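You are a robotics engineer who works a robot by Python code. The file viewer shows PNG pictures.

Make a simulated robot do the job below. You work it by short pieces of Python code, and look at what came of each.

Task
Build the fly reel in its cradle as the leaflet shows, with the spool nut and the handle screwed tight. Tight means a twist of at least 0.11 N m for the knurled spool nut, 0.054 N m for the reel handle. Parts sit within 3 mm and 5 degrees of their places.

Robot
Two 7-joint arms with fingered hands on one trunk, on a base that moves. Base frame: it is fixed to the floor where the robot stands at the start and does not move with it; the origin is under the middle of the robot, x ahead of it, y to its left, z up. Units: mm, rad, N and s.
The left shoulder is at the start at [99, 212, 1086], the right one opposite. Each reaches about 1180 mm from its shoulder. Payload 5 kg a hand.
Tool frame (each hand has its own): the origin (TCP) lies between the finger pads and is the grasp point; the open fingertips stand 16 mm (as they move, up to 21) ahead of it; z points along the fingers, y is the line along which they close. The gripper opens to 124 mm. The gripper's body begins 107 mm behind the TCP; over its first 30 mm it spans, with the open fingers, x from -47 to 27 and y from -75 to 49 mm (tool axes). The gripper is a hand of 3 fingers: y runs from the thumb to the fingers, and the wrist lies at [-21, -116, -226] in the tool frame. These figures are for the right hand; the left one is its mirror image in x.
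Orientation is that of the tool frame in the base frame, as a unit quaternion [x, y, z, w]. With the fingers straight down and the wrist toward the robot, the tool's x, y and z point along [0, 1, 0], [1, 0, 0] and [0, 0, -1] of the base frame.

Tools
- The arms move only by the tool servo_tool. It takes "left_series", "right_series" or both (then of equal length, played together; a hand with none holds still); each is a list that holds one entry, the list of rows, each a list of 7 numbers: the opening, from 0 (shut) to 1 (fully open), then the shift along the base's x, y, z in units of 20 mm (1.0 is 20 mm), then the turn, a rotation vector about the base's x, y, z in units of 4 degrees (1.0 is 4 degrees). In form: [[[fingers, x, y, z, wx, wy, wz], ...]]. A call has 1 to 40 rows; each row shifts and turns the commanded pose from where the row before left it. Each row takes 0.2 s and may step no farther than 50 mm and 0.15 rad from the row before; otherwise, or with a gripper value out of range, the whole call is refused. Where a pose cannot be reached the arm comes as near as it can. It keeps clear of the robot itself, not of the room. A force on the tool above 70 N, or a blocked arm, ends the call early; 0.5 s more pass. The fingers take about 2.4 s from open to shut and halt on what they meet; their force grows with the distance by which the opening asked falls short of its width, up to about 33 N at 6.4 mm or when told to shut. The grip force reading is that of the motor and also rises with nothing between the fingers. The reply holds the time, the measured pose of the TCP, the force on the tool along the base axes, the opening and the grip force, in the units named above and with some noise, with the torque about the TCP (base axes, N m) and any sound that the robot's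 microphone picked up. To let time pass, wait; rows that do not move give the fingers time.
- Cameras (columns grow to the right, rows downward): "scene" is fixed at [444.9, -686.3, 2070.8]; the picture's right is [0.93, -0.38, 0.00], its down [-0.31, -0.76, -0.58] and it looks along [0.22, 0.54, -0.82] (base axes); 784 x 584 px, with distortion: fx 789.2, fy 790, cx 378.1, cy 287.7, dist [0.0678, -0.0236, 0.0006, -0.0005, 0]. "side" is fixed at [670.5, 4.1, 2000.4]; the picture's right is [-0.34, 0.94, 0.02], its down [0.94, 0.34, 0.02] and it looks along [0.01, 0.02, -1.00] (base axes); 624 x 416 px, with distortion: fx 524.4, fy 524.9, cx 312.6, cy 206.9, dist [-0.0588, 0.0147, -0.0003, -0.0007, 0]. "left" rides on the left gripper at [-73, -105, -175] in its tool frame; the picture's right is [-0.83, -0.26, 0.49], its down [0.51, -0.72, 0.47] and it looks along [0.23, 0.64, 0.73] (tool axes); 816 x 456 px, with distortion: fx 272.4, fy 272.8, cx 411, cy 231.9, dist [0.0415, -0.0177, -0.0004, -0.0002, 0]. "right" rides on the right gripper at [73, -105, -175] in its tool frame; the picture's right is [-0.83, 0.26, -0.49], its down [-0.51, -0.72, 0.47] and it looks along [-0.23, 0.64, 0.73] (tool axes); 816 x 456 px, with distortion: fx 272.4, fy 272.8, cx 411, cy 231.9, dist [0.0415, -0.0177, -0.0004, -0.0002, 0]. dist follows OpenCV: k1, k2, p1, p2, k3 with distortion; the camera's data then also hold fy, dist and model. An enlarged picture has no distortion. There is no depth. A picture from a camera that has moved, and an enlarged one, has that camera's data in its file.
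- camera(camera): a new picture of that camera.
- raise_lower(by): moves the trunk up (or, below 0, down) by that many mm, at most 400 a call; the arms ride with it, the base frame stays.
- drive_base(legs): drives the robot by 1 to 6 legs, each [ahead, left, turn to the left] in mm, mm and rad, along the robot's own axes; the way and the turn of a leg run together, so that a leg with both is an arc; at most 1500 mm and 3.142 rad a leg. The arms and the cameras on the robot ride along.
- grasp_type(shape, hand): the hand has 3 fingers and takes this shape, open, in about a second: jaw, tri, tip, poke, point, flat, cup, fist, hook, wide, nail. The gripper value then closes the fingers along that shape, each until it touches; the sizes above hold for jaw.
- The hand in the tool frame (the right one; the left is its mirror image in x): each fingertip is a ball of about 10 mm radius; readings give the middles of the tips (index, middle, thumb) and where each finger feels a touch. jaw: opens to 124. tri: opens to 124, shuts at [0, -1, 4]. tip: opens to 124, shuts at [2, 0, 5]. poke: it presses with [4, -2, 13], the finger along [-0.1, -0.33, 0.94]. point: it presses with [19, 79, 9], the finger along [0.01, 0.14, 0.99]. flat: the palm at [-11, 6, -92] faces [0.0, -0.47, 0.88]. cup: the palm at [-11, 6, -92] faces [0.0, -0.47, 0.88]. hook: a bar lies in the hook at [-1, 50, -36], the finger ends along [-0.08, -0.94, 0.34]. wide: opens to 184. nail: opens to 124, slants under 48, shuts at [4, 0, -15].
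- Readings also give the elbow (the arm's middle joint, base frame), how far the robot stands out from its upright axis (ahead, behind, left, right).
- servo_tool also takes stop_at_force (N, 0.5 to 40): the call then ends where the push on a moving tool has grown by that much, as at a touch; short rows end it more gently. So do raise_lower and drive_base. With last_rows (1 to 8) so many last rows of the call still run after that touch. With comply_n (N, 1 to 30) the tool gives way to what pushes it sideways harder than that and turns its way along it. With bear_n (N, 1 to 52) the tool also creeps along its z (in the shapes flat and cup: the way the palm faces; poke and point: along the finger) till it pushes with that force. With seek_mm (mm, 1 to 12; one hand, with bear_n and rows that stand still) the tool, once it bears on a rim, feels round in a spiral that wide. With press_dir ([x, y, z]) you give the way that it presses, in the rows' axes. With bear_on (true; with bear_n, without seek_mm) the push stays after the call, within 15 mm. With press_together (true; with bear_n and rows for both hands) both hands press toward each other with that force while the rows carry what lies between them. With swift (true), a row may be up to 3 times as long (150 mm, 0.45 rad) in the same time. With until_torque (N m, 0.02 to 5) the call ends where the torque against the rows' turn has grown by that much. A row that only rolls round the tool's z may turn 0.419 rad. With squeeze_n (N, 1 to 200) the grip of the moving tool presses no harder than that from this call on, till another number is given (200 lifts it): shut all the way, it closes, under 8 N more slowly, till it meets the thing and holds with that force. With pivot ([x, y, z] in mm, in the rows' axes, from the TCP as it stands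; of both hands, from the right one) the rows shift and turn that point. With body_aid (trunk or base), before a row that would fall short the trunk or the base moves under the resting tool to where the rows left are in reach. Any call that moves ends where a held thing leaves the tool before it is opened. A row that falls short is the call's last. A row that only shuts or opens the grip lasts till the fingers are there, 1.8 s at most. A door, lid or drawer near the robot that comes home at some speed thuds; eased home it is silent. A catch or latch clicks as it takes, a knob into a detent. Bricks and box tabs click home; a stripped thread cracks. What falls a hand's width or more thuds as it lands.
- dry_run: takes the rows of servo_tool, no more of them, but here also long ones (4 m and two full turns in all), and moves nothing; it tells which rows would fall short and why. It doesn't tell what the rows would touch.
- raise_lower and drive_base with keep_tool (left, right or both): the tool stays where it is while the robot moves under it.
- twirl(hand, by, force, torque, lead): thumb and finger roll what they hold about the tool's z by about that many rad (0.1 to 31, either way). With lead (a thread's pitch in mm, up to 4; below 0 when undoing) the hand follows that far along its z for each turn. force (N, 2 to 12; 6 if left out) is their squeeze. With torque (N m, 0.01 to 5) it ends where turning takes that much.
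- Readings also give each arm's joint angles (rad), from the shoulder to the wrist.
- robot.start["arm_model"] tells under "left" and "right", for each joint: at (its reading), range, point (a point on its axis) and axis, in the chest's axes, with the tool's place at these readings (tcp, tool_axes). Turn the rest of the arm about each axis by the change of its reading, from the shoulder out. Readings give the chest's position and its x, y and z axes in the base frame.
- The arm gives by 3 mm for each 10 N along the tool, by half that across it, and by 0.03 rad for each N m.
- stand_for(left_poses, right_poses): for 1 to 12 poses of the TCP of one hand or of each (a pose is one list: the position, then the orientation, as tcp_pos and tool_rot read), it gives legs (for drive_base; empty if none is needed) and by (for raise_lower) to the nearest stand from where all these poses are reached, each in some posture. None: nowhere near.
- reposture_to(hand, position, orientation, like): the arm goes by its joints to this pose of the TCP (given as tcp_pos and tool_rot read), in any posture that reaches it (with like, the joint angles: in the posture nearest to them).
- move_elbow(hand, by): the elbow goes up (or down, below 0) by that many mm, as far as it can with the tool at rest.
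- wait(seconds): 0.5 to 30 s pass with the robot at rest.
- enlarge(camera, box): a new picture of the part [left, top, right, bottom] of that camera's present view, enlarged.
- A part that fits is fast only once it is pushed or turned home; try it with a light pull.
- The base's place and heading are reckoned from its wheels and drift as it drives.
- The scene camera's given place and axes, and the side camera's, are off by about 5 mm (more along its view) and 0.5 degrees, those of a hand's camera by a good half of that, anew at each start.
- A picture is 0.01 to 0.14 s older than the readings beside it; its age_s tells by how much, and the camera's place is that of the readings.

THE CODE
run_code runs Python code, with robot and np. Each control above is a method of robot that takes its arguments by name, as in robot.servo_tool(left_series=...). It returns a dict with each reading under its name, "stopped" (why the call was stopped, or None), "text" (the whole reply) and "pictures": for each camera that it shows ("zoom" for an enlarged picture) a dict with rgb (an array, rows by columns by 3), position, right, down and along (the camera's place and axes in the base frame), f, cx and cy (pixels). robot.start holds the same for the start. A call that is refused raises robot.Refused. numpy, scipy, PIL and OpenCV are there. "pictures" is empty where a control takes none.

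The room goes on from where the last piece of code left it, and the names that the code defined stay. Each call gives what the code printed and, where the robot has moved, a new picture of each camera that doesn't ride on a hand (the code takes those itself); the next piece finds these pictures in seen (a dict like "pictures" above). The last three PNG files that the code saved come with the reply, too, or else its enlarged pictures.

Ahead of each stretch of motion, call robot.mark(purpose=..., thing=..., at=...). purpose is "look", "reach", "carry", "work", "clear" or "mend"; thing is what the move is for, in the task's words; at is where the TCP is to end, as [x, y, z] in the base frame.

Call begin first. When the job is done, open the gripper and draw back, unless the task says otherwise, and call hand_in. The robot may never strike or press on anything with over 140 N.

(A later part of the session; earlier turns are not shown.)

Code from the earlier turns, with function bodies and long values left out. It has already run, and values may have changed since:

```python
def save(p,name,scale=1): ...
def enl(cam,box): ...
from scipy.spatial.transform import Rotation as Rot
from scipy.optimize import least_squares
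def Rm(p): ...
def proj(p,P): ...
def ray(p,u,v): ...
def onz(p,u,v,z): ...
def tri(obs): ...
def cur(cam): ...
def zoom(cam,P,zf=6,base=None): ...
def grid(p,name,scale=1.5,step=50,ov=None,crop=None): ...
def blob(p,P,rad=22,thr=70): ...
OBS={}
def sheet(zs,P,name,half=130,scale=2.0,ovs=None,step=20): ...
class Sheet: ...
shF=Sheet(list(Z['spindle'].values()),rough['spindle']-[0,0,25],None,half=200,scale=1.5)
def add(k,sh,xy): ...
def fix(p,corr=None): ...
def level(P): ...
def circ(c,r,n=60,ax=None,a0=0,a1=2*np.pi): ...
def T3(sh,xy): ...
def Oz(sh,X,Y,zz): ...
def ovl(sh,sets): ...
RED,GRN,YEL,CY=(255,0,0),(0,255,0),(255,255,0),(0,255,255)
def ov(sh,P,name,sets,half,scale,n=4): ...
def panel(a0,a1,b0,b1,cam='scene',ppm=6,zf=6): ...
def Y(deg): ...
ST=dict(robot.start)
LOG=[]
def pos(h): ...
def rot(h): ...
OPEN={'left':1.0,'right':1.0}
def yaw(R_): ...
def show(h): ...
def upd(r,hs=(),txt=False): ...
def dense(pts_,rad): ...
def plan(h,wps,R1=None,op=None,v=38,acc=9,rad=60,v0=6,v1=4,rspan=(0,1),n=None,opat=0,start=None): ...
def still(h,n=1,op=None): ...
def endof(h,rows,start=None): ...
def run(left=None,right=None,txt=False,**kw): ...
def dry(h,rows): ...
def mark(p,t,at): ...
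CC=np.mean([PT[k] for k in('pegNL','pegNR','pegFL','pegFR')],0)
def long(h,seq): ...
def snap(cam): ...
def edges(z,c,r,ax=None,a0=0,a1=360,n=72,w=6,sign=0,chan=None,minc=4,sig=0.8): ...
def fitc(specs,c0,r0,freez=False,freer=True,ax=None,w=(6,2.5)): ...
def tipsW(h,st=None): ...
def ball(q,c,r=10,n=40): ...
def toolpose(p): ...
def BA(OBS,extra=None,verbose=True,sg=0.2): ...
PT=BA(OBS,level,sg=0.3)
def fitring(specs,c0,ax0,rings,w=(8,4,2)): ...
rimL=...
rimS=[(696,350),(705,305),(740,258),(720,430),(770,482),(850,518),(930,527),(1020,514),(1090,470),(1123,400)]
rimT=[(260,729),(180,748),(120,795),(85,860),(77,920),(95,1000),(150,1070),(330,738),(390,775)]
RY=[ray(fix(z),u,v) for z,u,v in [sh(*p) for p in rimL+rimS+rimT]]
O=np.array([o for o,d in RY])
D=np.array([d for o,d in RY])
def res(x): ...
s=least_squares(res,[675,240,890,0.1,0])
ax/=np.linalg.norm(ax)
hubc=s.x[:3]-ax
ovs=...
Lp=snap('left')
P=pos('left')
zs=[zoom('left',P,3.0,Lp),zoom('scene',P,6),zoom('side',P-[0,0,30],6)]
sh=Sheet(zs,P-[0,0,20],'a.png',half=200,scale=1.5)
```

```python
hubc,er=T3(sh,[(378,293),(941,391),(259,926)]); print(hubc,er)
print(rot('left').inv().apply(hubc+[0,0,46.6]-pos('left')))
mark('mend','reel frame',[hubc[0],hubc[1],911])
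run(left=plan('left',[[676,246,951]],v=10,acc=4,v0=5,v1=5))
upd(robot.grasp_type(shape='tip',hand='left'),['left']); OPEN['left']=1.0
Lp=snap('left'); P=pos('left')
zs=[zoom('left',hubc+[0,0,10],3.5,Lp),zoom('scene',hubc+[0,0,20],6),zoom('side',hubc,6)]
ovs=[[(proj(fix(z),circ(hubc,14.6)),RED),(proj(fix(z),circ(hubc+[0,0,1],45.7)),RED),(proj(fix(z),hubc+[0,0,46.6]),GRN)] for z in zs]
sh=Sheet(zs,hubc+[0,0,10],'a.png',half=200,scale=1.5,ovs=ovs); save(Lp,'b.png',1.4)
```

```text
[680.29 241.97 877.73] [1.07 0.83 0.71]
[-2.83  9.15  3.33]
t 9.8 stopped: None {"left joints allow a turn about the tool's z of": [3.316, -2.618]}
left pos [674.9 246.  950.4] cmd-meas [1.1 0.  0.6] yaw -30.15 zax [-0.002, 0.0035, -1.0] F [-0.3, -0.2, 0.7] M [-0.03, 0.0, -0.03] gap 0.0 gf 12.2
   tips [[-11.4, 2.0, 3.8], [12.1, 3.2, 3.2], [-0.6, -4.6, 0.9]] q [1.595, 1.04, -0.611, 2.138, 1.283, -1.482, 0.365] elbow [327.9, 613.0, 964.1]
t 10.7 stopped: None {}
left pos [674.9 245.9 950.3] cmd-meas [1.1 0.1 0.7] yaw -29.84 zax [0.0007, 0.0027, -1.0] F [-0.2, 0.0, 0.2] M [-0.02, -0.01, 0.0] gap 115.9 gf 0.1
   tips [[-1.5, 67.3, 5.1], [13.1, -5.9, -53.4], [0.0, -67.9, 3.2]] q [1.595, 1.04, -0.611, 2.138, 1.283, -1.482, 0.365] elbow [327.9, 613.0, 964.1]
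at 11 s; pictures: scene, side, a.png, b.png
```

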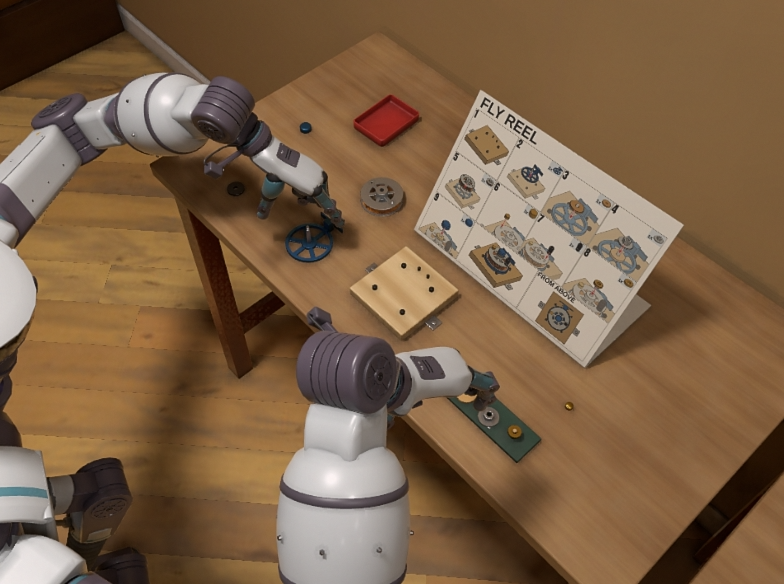

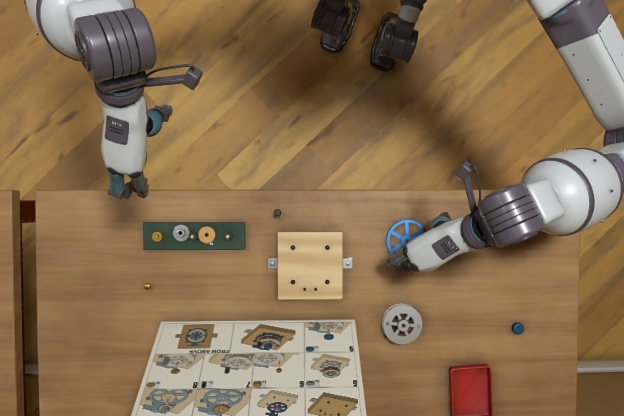

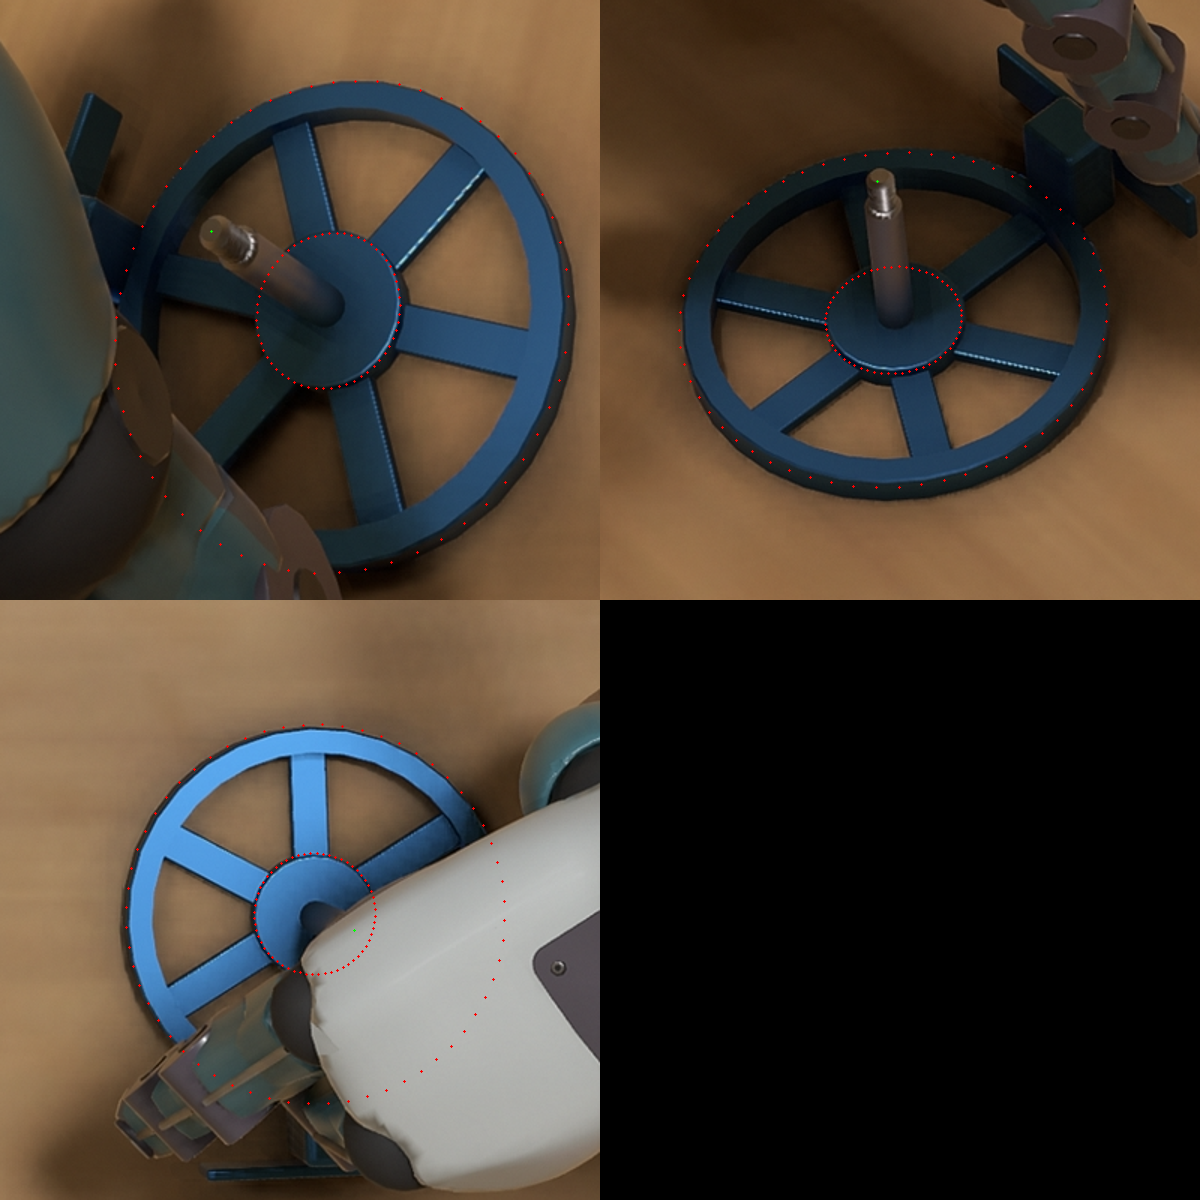

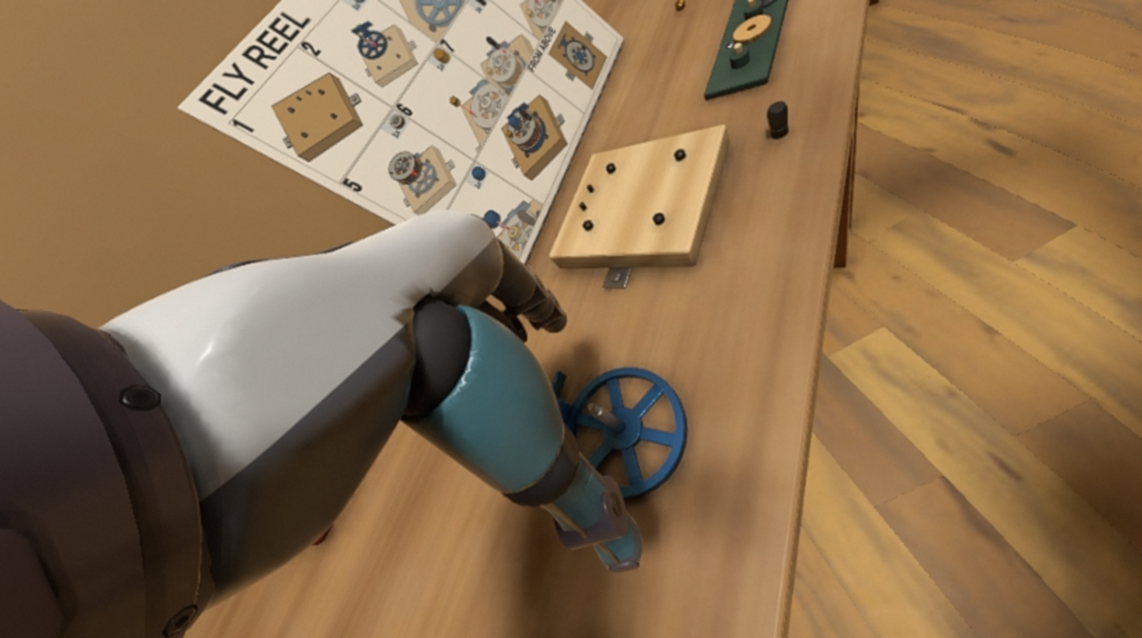

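```python
sp=T3(sh,[(213,234),(880,178)]); hb=T3(sh,[(327,309),(894,317),(315,915)]); print(sp,hb)
f1=T3(sh,[(91,95),(1195,202),(209,1174)]); f2=T3(sh,[(1003,46),(0+2,2)]) if 0 else Oz(sh,1003,46,f1[0][2]); print(f1,f2,np.degrees(np.arctan2(*(f2-f1[0])[1::-1]))-90)
s1=Oz(sh,309,755,877);s2=Oz(sh,312,853,877); print(np.degrees(np.arctan2(*(s2-s1)[1::-1])))
FR=np.array([(sp[0][0]+hb[0][0])/2,(sp[0][1]+hb[0][1])/2,912])
tgt=FR+Y(-30).apply([1.5,0,0])+[0.7,-0.3,0]
mark('mend','reel frame',tgt)
run(left=plan('left',[[tgt[0]+1,tgt[1]+.5,936],tgt+[1,.5,0]],op=0.2,v=6,acc=2,v0=3,v1=2,rad=10,n=10))
print('spindle in tool',rot('left').inv().apply(FR-pos('left')))
Lp=snap('left'); P=pos('left'); tw=tipsW('left')
zs=[zoom('left',P,5,Lp),zoom('scene',P,6),zoom('side',P,6)]
ovs=[[(ball(fix(z),t),GRN) for t in tw]+[(proj(fix(z),np.linspace(tw[0],tw[2],15)),RED)] for z in zs]
sh=Sheet(zs,P-[0,0,5],'a.png',half=200,scale=1.5,ovs=ovs)
```

```text
(array([680.67, 242.41, 923.99]), array([0.56, 0.56])) (array([680.31, 242.02, 878.23]), array([0.32, 0.3 , 0.17]))
(array([747.16, 236.37, 891.71]), array([0.7 , 0.85, 0.36])) [724.98 293.83 891.71] 21.108697024477806
21.945784203499876
t 13.7 stopped: None {"left joints allow a turn about the tool's z of": [3.491, -2.443]}
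left pos [682.2 244.2 912.3] cmd-meas [ 0.74 -0.49 -0.3 ] yaw -30.10 zax [-0.0003, 0.0045, -1.0] F [-1.1, -0.3, -0.1] M [0.02, 0.0, 0.03] gap 23.5 gf 0.0
   tips [[-2.2, 21.6, 4.9], [12.8, -4.8, -56.9], [-0.1, -23.1, 2.9]] q [1.531, 1.038, -0.628, 2.133, 1.229, -1.422, 0.351] elbow [321.1, 612.0, 949.1]
spindle in tool [-2.58 -0.48  0.29]
at 14 s; pictures: scene, side, a.png
```

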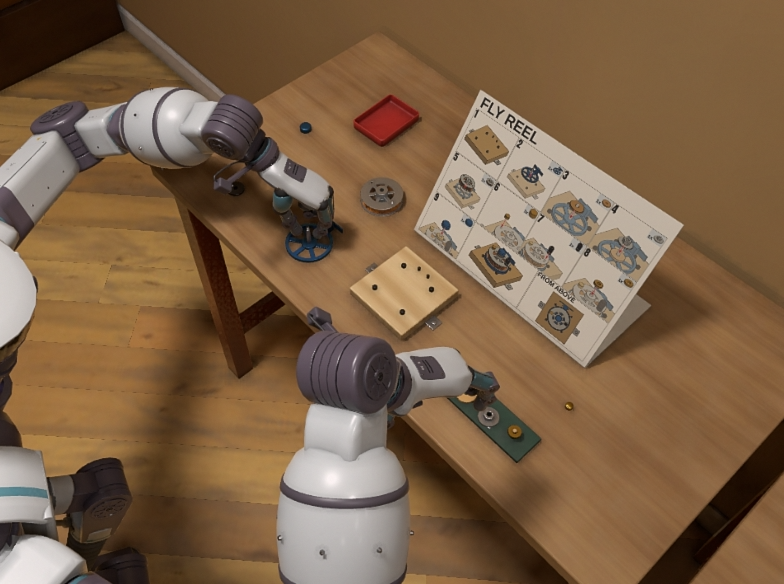

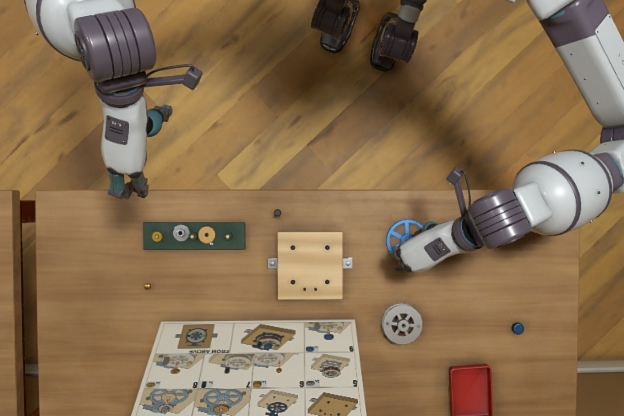

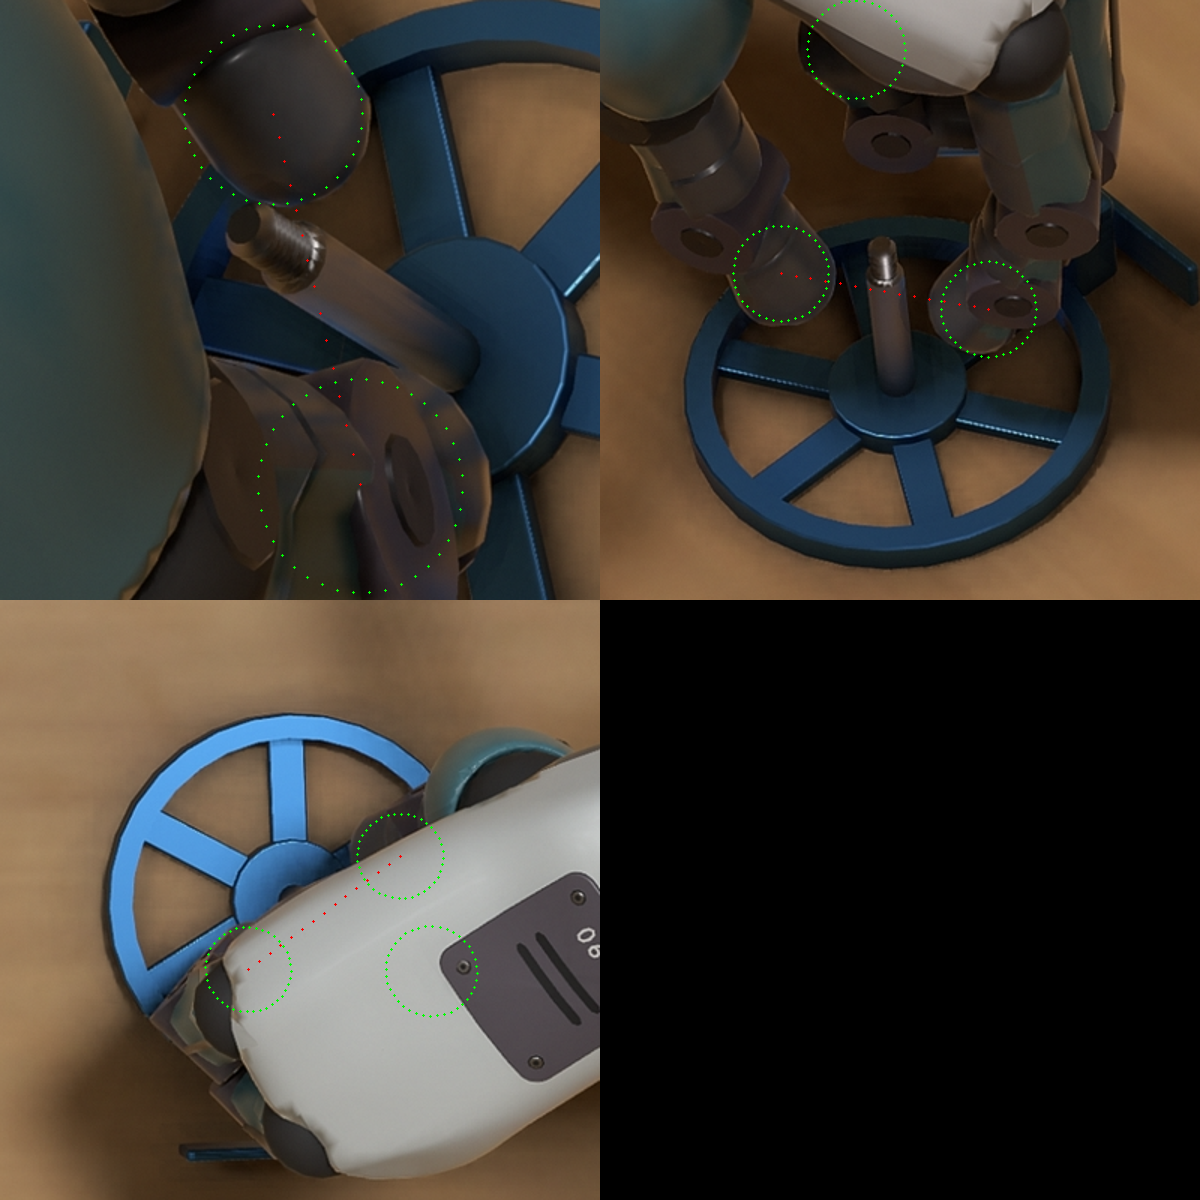

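```python
d=Y(-30).apply([-1.5,0,0])/20
run(left=[[0.2,*d,0,0,0]]+still('left',3,0.0),squeeze_n=12)
Lp=snap('left'); P=pos('left'); tw=tipsW('left')
zs=[zoom('left',P,3,Lp),zoom('scene',P,6),zoom('side',P,6)]
hubc=np.array([680.4,242.1,878.4])
ovs=[[(proj(fix(z),circ(hubc,14.6)),RED),(proj(fix(z),circ(hubc+[0,0,1],45.7)),RED),(proj(fix(z),hubc+[0,0,46.6]),GRN)] for z in zs]
sh=Sheet(zs,P-[0,0,20],'a.png',half=200,scale=1.5,ovs=ovs)
```

```text
t 15.5 stopped: None {'left_mean force': [-0.26, -0.19, 0.3], 'right_mean force': [-0.12, 0.07, 0.0], "left joints allow a turn about the tool's z of": [3.491, -2.443]}
left pos [680.8 242.6 912.1] cmd-meas [ 1.39 -0.19 -0.1 ] yaw -30.10 zax [0.0007, 0.0027, -1.0] F [-0.3, 0.5, -0.5] M [0.02, -0.02, 0.02] gap 2.1 gf 12.2
   tips [[-4.5, 4.3, 4.4], [13.7, -4.8, -65.6], [0.1, -10.2, 2.1]] q [1.532, 1.037, -0.63, 2.136, 1.227, -1.424, 0.356] elbow [319.8, 613.0, 947.2]
at 16 s; pictures: scene, side, a.png
```

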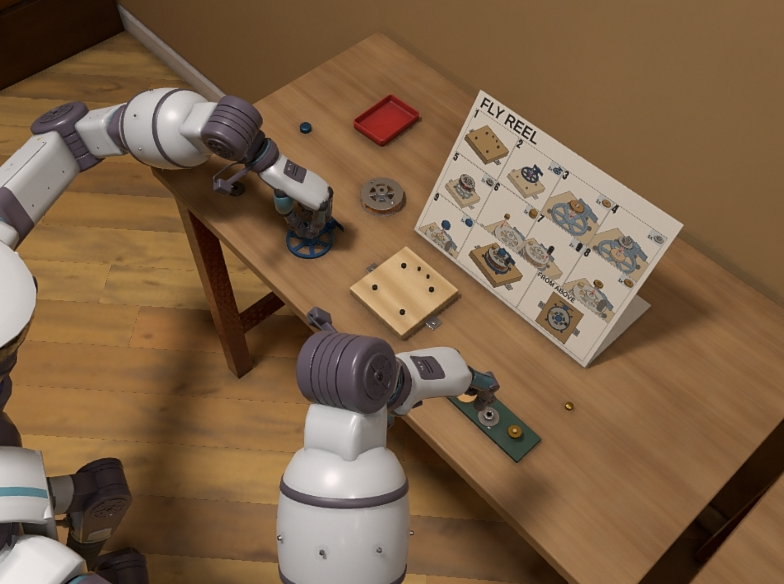

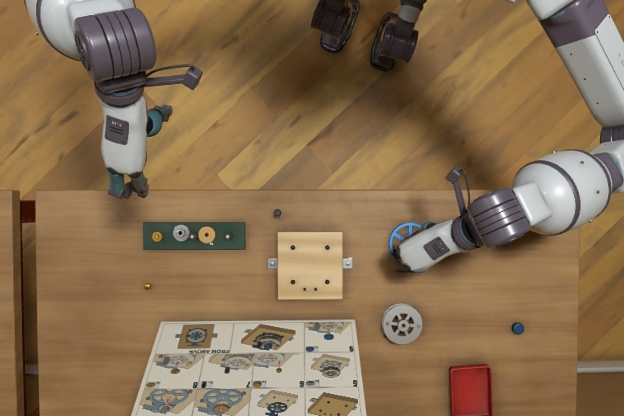

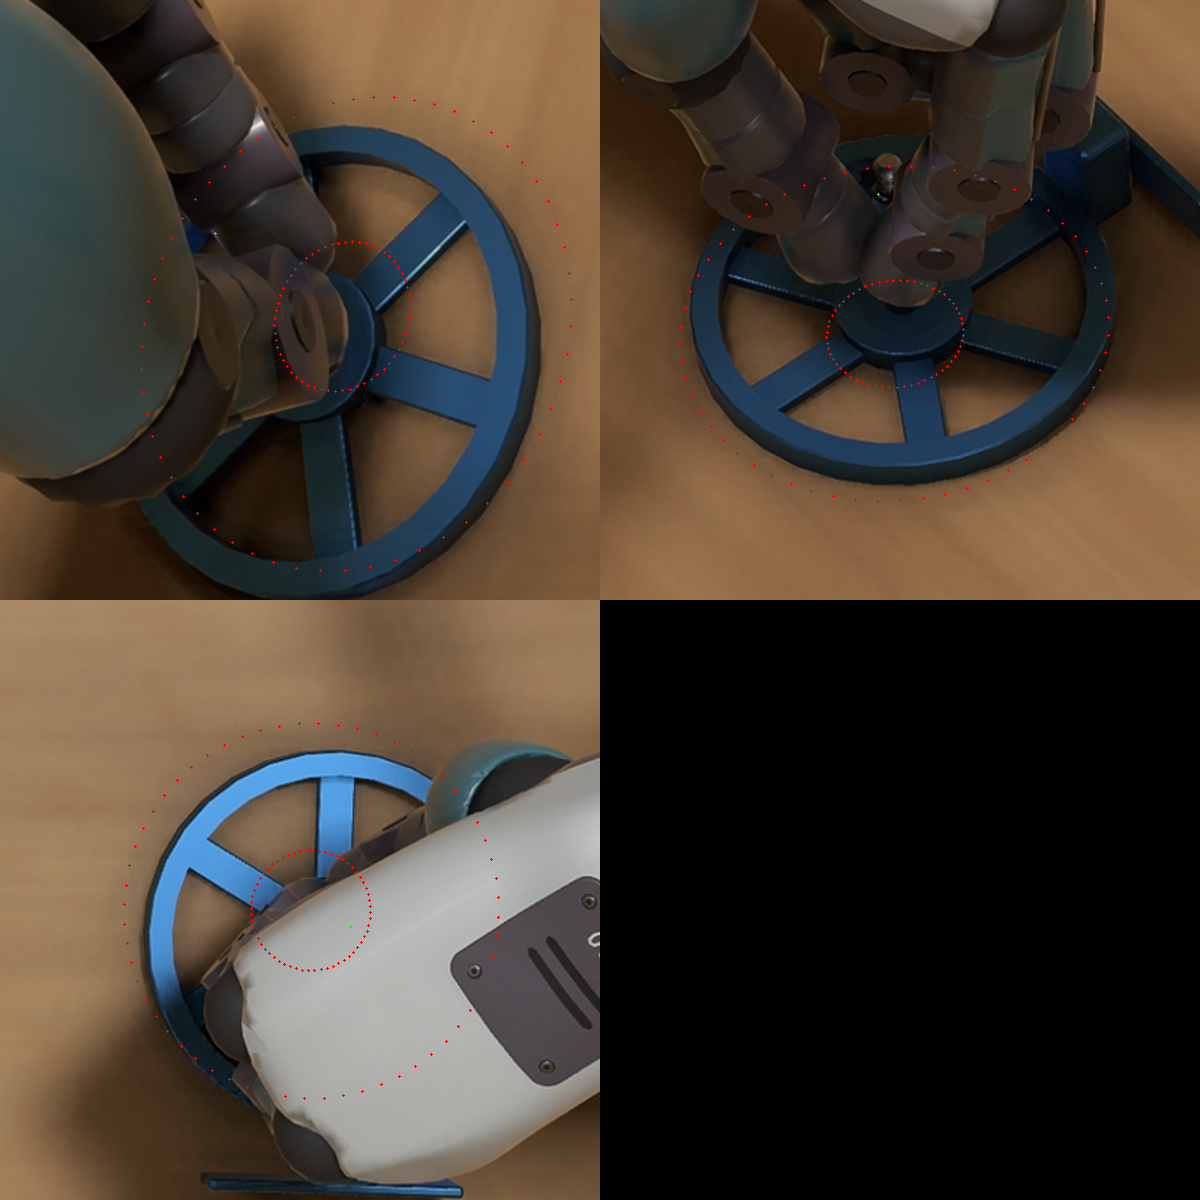

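```python
def ontool(h,z,u,v,x,axis=0,st=None):
    st=st or ST; o,d=ray(fix(z),u,v); Rt=Rot.from_quat(st[h+'_tool_rot']); o=Rt.inv().apply(o-st[h+'_tcp_pos']); d=Rt.inv().apply(d); return o+d*(x-o[axis])/d[axis]
for p,x in[((752,203),-10),((702,195),-10),((780,245),0),((820,284),0),((690,140),0),((660,85),0),((605,55),0),((935,257),-14),((983,255),-14),((978,188),-14),((1028,188),-14)]:
    print(p,ontool('left',*sh(*p),x))
hubc,er=T3(sh,[(312,348),(904,305),(334,935)]) if 0 else (None,None)
rimL=[(350,126),(430,140),(490,185),(520,250),(528,320),(520,400),(490,470),(440,540),(380,582),(300,597),(200,560)]
rimS=[(692,300),(700,255),(720,375),(770,425),(850,458),(930,460),(1020,440),(1085,390),(1116,305)]
rimT=[(330,752),(250,770),(190,818),(155,880),(150,950),(170,1020),(400,765)]
def ringfit(sh,pp,c0,r=45.7,show=True):
    RY=[ray(fix(z),u,v) for z,u,v in [sh(*p) for p in pp]]; O=np.array([o for o,d in RY]);D=np.array([d for o,d in RY])
    def res(x):
        n_=np.array([x[3],x[4],1]); n_/=np.linalg.norm(n_); tt=((x[:3]-O)@n_)/(D@n_); return np.linalg.norm(O+D*tt[:,None]-x[:3],axis=1)-r
    s=least_squares(res,[*c0,0,0],loss='soft_l1',f_scale=.3); print(s.x.round(3).tolist(),s.fun); return s.x
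x=ringfit(sh,rimL+rimS+rimT,[684,250,880]); print(rot('left').inv().apply(x[:3]-pos('left')))
# frame geometry from the first pictures
PF=PT['hub'].copy(); a=np.radians(17.05); er_,et_=np.array([np.cos(a),np.sin(a),0]),np.array([-np.sin(a),np.cos(a),0])
def fr(r,t,z): return PF+r*er_+t*et_+[0,0,z-6]
def box(f,r0,r1,t0,t1,z0,z1,n=8):
    c=[(r,t,z) for r in(r0,r1) for t in(t0,t1) for z in(z0,z1)]; o=[]
    for i in range(8):
        for b in(1,2,4):
            if not i&b: o+=[f(*q) for q in np.linspace(c[i],c[i|b],n)]
    return np.array(o)
sets=[(box(fr,45.7,58.5,-8,8,0,27),RED),(box(fr,58.5,61.5,-31,31,8,21),GRN)]
zs0=[z for z,_,_ in shF.items][:3]
Sheet(zs0,fr(55,0,14),'a.png',half=100,scale=3,ovs=[[(proj(fix(z),s),c) for s,c in sets] for z in zs0])
```

```text
(752, 203) [-10.   -24.78 -17.49]
(702, 195) [-10.   -35.27 -18.41]
(780, 245) [  0.   -23.1    8.33]
(820, 284) [  0.   -15.49  20.24]
(690, 140) [  0.   -39.33 -23.65]
(660, 85) [  0.   -43.95 -40.55]
(605, 55) [  0.   -54.66 -48.36]
(935, 257) [-14.   14.1 -11. ]
(983, 255) [-14.    24.38 -13.35]
(978, 188) [-14.    24.73 -35.22]
(1028, 188) [-14.    35.22 -36.92]
[683.635, 249.588, 875.752, 0.105, 0.077] [-0.15  0.06  0.99  0.67  0.24  0.63  0.26  0.68  0.57 -0.08  0.34 -1.34  0.28 -3.16 -2.18 -0.93 -1.13  0.23  0.24  1.07 -0.85  0.18  0.35  0.49 -0.54 -0.66
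 -1.5 ]
[ 7.37 -1.02 36.37]
at 16 s; pictures: a.png
```

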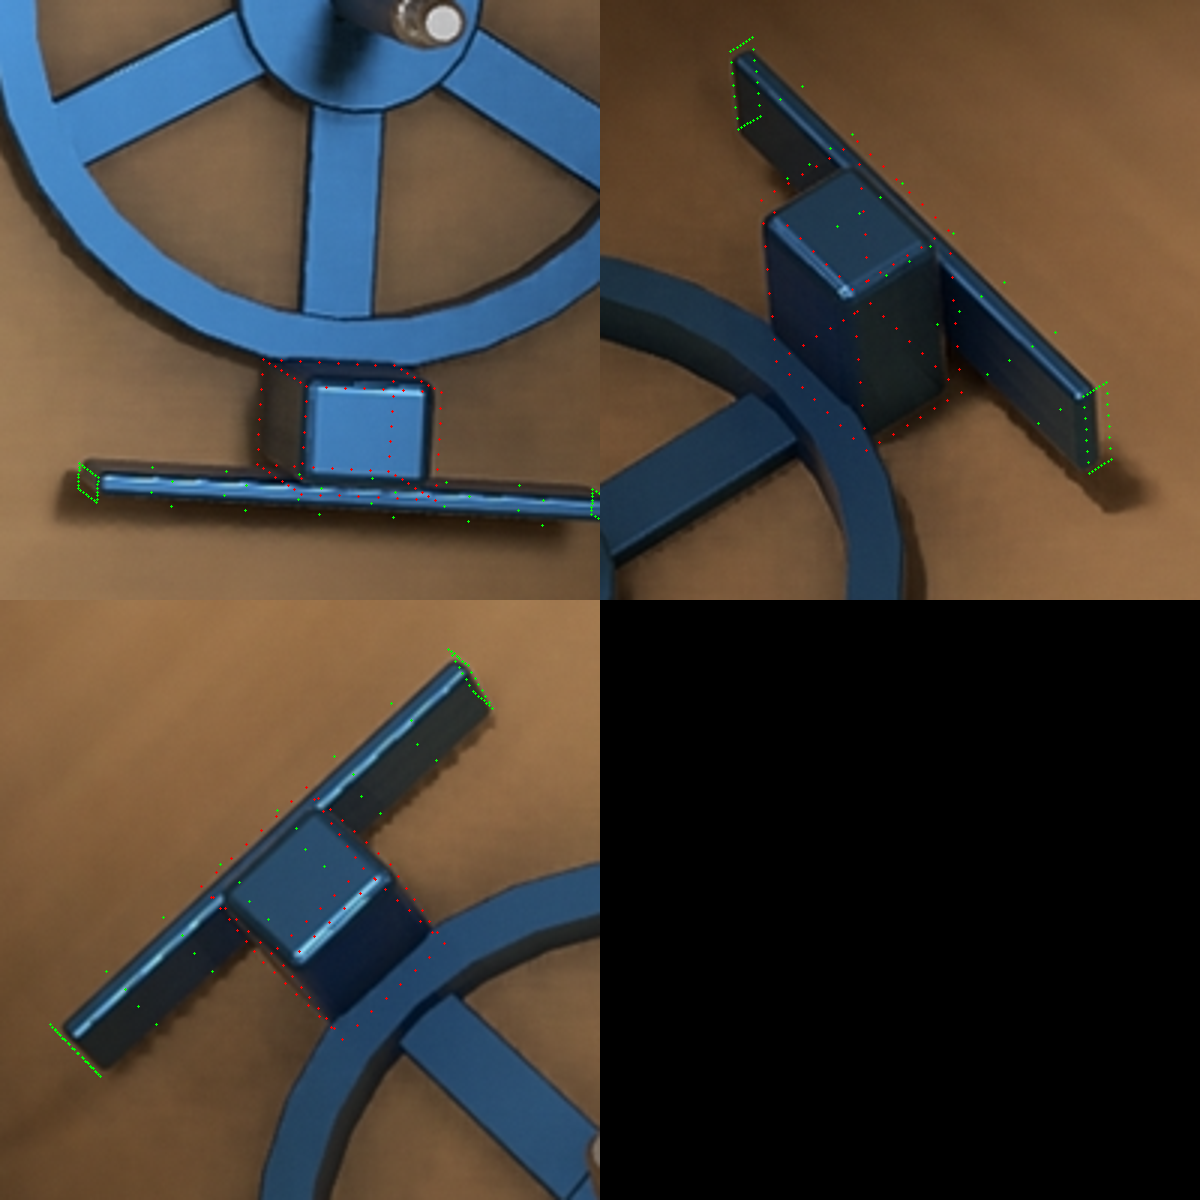

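```python
dry('left',long('left',[([709,258,955],19),([709,258,894],19),([709,258,950],19),([827,71,950],20),([827,71,916],20),([827,71,990],20)]))
mark('mend','reel frame',[710,259,894])
rows=plan('left',[[680.5,241,950],[705,256,956]],19,v=12,acc=4,v0=6,v1=4,rad=14,rspan=(0.3,1))
run(left=rows)
upd(robot.grasp_type(shape='tri',hand='left'),['left']); OPEN['left']=1.0
Lp=snap('left'); P=pos('left'); hubc=np.array([684,250,878.5])
zs=[zoom('left',hubc+[10,0,10],3,Lp),zoom('scene',hubc+[15,0,10],6),zoom('side',hubc+[15,0,0],6)]
ovs=[[(proj(fix(z),circ(hubc,14.6)),RED),(proj(fix(z),circ(hubc+[0,0,1],45.7)),RED),(proj(fix(z),hubc+[0,0,46.6]),GRN)] for z in zs]
sh=Sheet(zs,hubc+[15,0,10],'a.png',half=200,scale=1.5,ovs=ovs)
```

```text
every row is in reach
left fingertips at the last pose, as now bent (base frame): [[832.0, 67.0, 986.0], [817.0, 81.0, 1055.0], [817.0, 67.0, 988.0]]
t 18.5 stopped: None {"left joints allow a turn about the tool's z of": [4.189, -1.745]}
left pos [705.8 256.8 955.4] cmd-meas [-0.8 -0.8  0.6] yaw 18.96 zax [0.0, 0.0, -1.0] F [0.3, -0.7, 0.5] M [0.02, 0.01, 0.03] gap 1.2 gf 12.5
   tips [[-3.3, 4.5, 3.6], [12.2, -2.9, -71.7], [0.1, -10.2, 2.1]] q [1.787, 0.934, -0.833, 2.155, 0.904, -1.874, 1.203] elbow [387.0, 581.9, 984.4]
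t 19.4 stopped: None {}
left pos [705.5 256.8 955.5] cmd-meas [-0.5 -0.8  0.5] yaw 18.96 zax [-0.0028, -0.0005, -1.0] F [0.7, 0.1, -0.3] M [0.0, 0.0, -0.02] gap 114.2 gf 0.1
   tips [[-11.3, 69.2, 5.4], [12.4, 60.9, 5.4], [-0.7, -69.8, 3.0]] q [1.787, 0.934, -0.833, 2.155, 0.904, -1.873, 1.201] elbow [387.0, 581.9, 984.4]
at 20 s; pictures: scene, side, a.png
```

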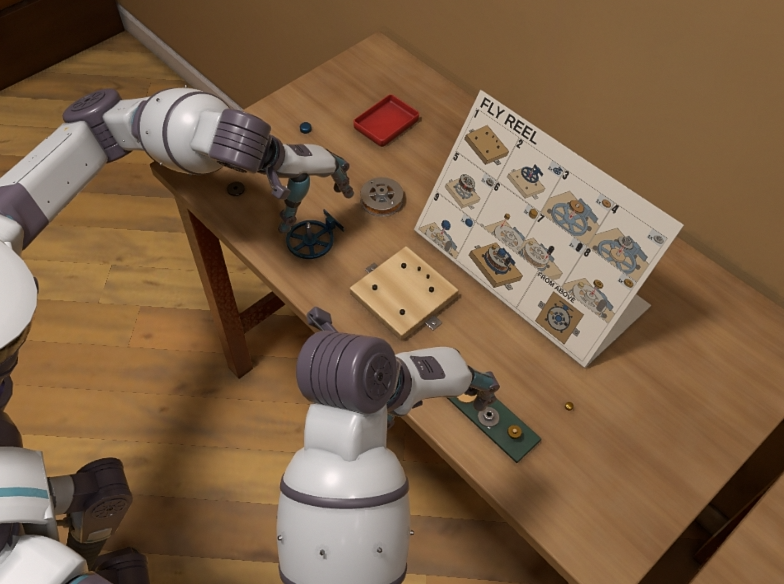

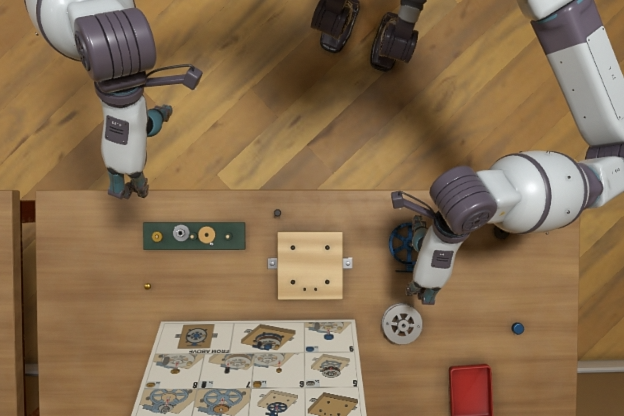

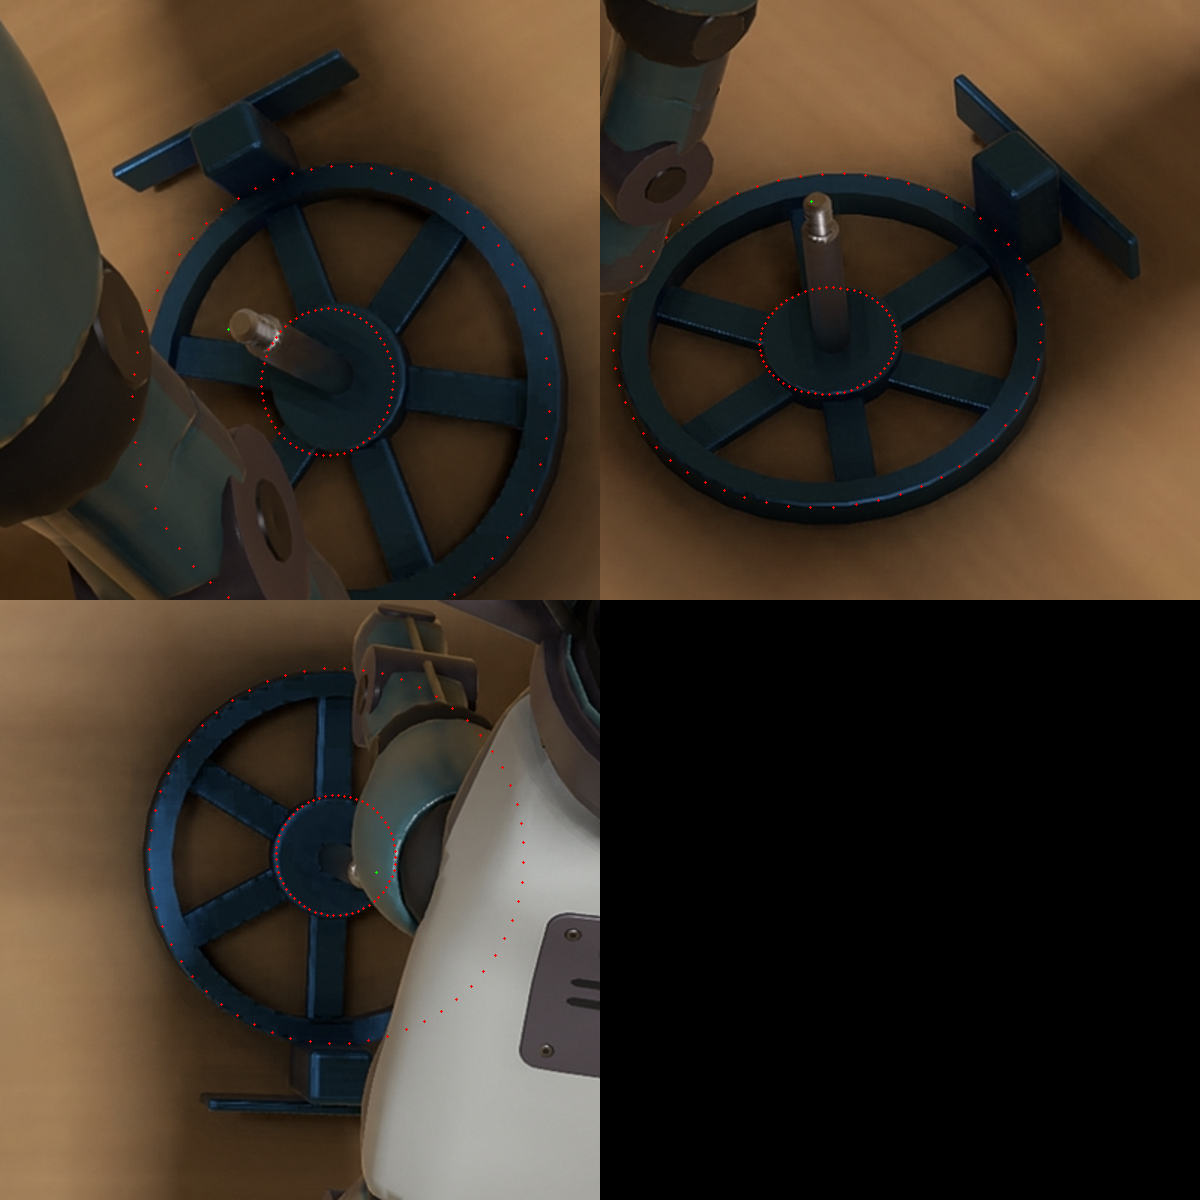

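```python
OBS['sp2']=[sh(241,325),sh(817,200)]
c1=fitc([(zs[0],dict())],[684.5,249,878.5],14.6,w=(5,2.5),freer=False); c2=fitc([(zs[1],dict(a0=150,a1=380))],[684.5,249,878.5],14.6,w=(4,2.5),freer=False); print(c1[:4],c2[:4])
zp=zoom('left',CC,4,Lp)
for k in ['pegNL','pegNR','pegFL','pegFR','pinL','pinR']:
    uv=blob(fix(zp),PT[k],thr=75); print(k,np.array(uv)-proj(fix(zp),PT[k])); OBS[k].append((zp,*uv))
zsp=zoom('left',PT['spool'],6,Lp); zhd=zoom('left',PT['handle'],6,Lp); zh=zoom('left',hubc+[0,0,15],6,Lp)
sh2=Sheet([zsp,zhd,zh,zp],[PT['spool'],PT['handle'],hubc+[0,0,15],CC],'a.png',half=150,scale=2,ovs=[[(proj(fix(z),P),GRN)] for z,P in[(zsp,[PT['spool'],PT['stud'],PT['pin']]),(zhd,PT['handle']),(zh,[hubc]),(zp,[PT[k] for k in['pegNL','pegNR','pegFL','pegFR','pinL','pinR']])]])
```

```text
(array([684.88, 247.53, 878.5 ]), 14.6, np.float64(0.089), 55) (array([684.86, 249.56, 878.5 ]), 14.6, np.float64(0.056), 64)
pegNL [12.13 -5.91]
pegNR [-4.8   5.74]
pegFL [9.53 1.68]
pegFR [11.02  1.64]
pinL [9.25 1.56]
pinR [9.72 1.83]
at 20 s; pictures: a.png
```

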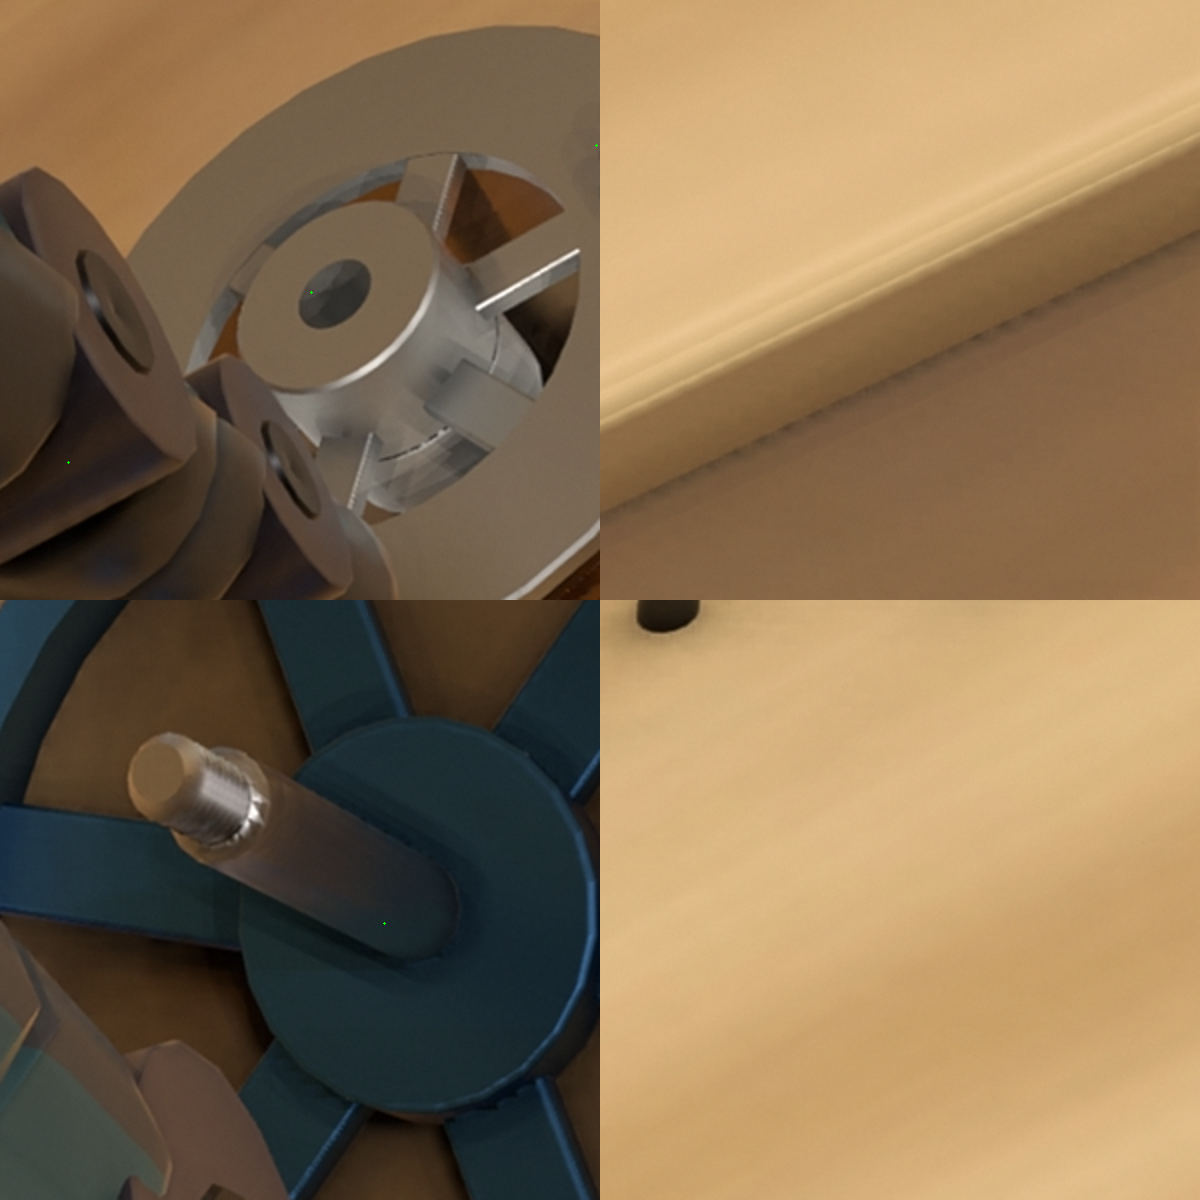

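```python
OBS['pegNL'].pop(); OBS['pegNR'].pop()
OBS['spool'].append(sh2(335,293)); OBS['sp2']=[sh2(159,779),sh(817,200)]
OBS['hub2']=[sh2(413,914),(zs[1],*proj(fix(zs[1]),c2[0])),sh(334,857)]
def level2(P): return level(P)+[(P['sp2'][i]-P['hub2'][i])/0.4 for i in(0,1)]+[(P['sp2'][2]-P['spindle'][2])/0.3,(P['hub2'][2]-P['hub'][2])/0.3]
PT=BA(OBS,level2,sg=0.3)
f1=T3(sh,[(338,53),(1134,239),(210,1104)]); f2=T3(sh,[(116,173),(960,78)]); print(f1,f2,np.degrees(np.arctan2(*(f2[0]-f1[0])[1::-1]))-90)
s1=Oz(sh,334,700,877);s2=Oz(sh,326,1017,877); print(np.degrees(np.arctan2(*(s2-s1)[1::-1])))
```

```text
side [-0.21  0.33 -0.12] [-0.6   0.66 -0.74]
scene [ 0.34 -0.17 -0.45] [-1.34 -4.79  2.78]
left [-0.01 -0.32  0.1 ] [-2.1  -0.21  0.86]
right [ 0.21 -0.27  0.  ] [-1.88  3.57 -1.81]
pegNL [753.6   81.67 896.07] [0.21 0.14 0.16 0.02 0.14]
pegNR [778.36  13.11 896.1 ] [0.07 0.13 0.14 0.1  0.13]
pegFL [821.98 106.34 896.05] [0.15 0.06 0.22 0.15 0.12 0.28]
pegFR [846.75  37.79 896.12] [0.1  0.07 0.22 0.06 0.15 0.29]
pinL [845.01  88.23 896.71] [0.14 0.1  0.24 0.14 0.11 0.22]
pinR [852.92  66.29 896.75] [0.1  0.06 0.21 0.17 0.11 0.27]
spindle [677.39 246.3  924.62] [0.2  0.18 0.04 0.15]
hub [677.17 246.08 877.7 ] [0.08 0.09 0.32 0.21]
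spool [854.4  290.15 901.75] [0.03 0.19 0.4  0.31 0.69]
stud [862.74 257.51 899.72] [0.2  0.19 0.28 0.4 ]
pin [845.93 323.12 898.02] [0.15 0.21 0.19]
cork [ 815.6  -168.64  885.53] [0.18 0.15 0.09 0.18]
post2 [ 828.   -194.29  898.23] [0.12 0.08 0.12]
screw [ 832.2  -152.88  880.76] [0.11 0.1  0.2  0.09]
clutch [ 830.36 -221.27  893.11] [0.11 0.07 0.11 0.07]
brass [ 853.36 -264.63  898.47] [0.11 0.08 0.39 0.4 ]
cw [ 964.89 -252.42  881.63] [0.14 0.1  0.17 0.27]
handle [720.22 -42.27 897.81] [0.26 0.12 0.09 0.35]
nut [780.66 536.86 883.44] [0.21 0.21]
sp2 [686.39 247.96 924.62] [0.11 0.11]
hub2 [686.3  248.   877.66] [0.23 0.08 0.29]
[array([-0.99,  2.66]), array([-1.23,  0.7 ]), array([-2.12, -1.63]), array([-1.05, -1.81]), array([2.24, 1.19])]
(array([751.85, 236.91, 893.23]), array([0.29, 0.23, 0.12])) (array([733.06, 293.1 , 893.81]), array([0.25, 0.25])) 18.49532055333019
18.56813598644089
at 20 s; pictures: none, as the robot has not moved
```

```python
a=np.radians(18.5); u_=np.array([np.cos(a),np.sin(a),0]); FH=PT['hub2'].copy()
tgt=FH+28.3*u_; tgt[2]=897.5
mark('mend','reel frame',tgt)
run(left=plan('left',[tgt+[0.6,0,30],tgt+[0.6,0,0]],18.5,op=0.66,v=12,acc=4,v0=5,v1=3,rad=15))
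print('spindle in tool',rot('left').inv().apply(FH-pos('left')))
Lp=snap('left'); P=pos('left'); tw=tipsW('left')
zs=[zoom('left',P,2.5,Lp),zoom('scene',P,6),zoom('side',P,6)]
ovs=[[(ball(fix(z),t),GRN) for t in tw]+[(proj(fix(z),circ(FH,14.6)),RED)] for z in zs]
sh=Sheet(zs,P-[10,3,5],'a.png',half=200,scale=1.5,ovs=ovs)
```

```text
t 21.5 stopped: None {"left joints allow a turn about the tool's z of": [4.189, -1.745]}
left pos [712.2 256.3 898. ] cmd-meas [ 1.54  0.68 -0.5 ] yaw 18.39 zax [-0.0028, -0.0005, -1.0] F [-0.2, 0.1, 0.2] M [0.0, 0.01, 0.01] gap 83.2 gf 0.0
   tips [[-12.5, 51.1, 5.3], [13.4, 50.6, 5.5], [0.5, -51.6, 3.7]] q [1.7, 0.956, -0.874, 2.157, 0.827, -1.778, 1.21] elbow [373.9, 585.9, 960.5]
spindle in tool [  0.28 -27.14  20.41]
at 21 s; pictures: scene, side, a.png
```

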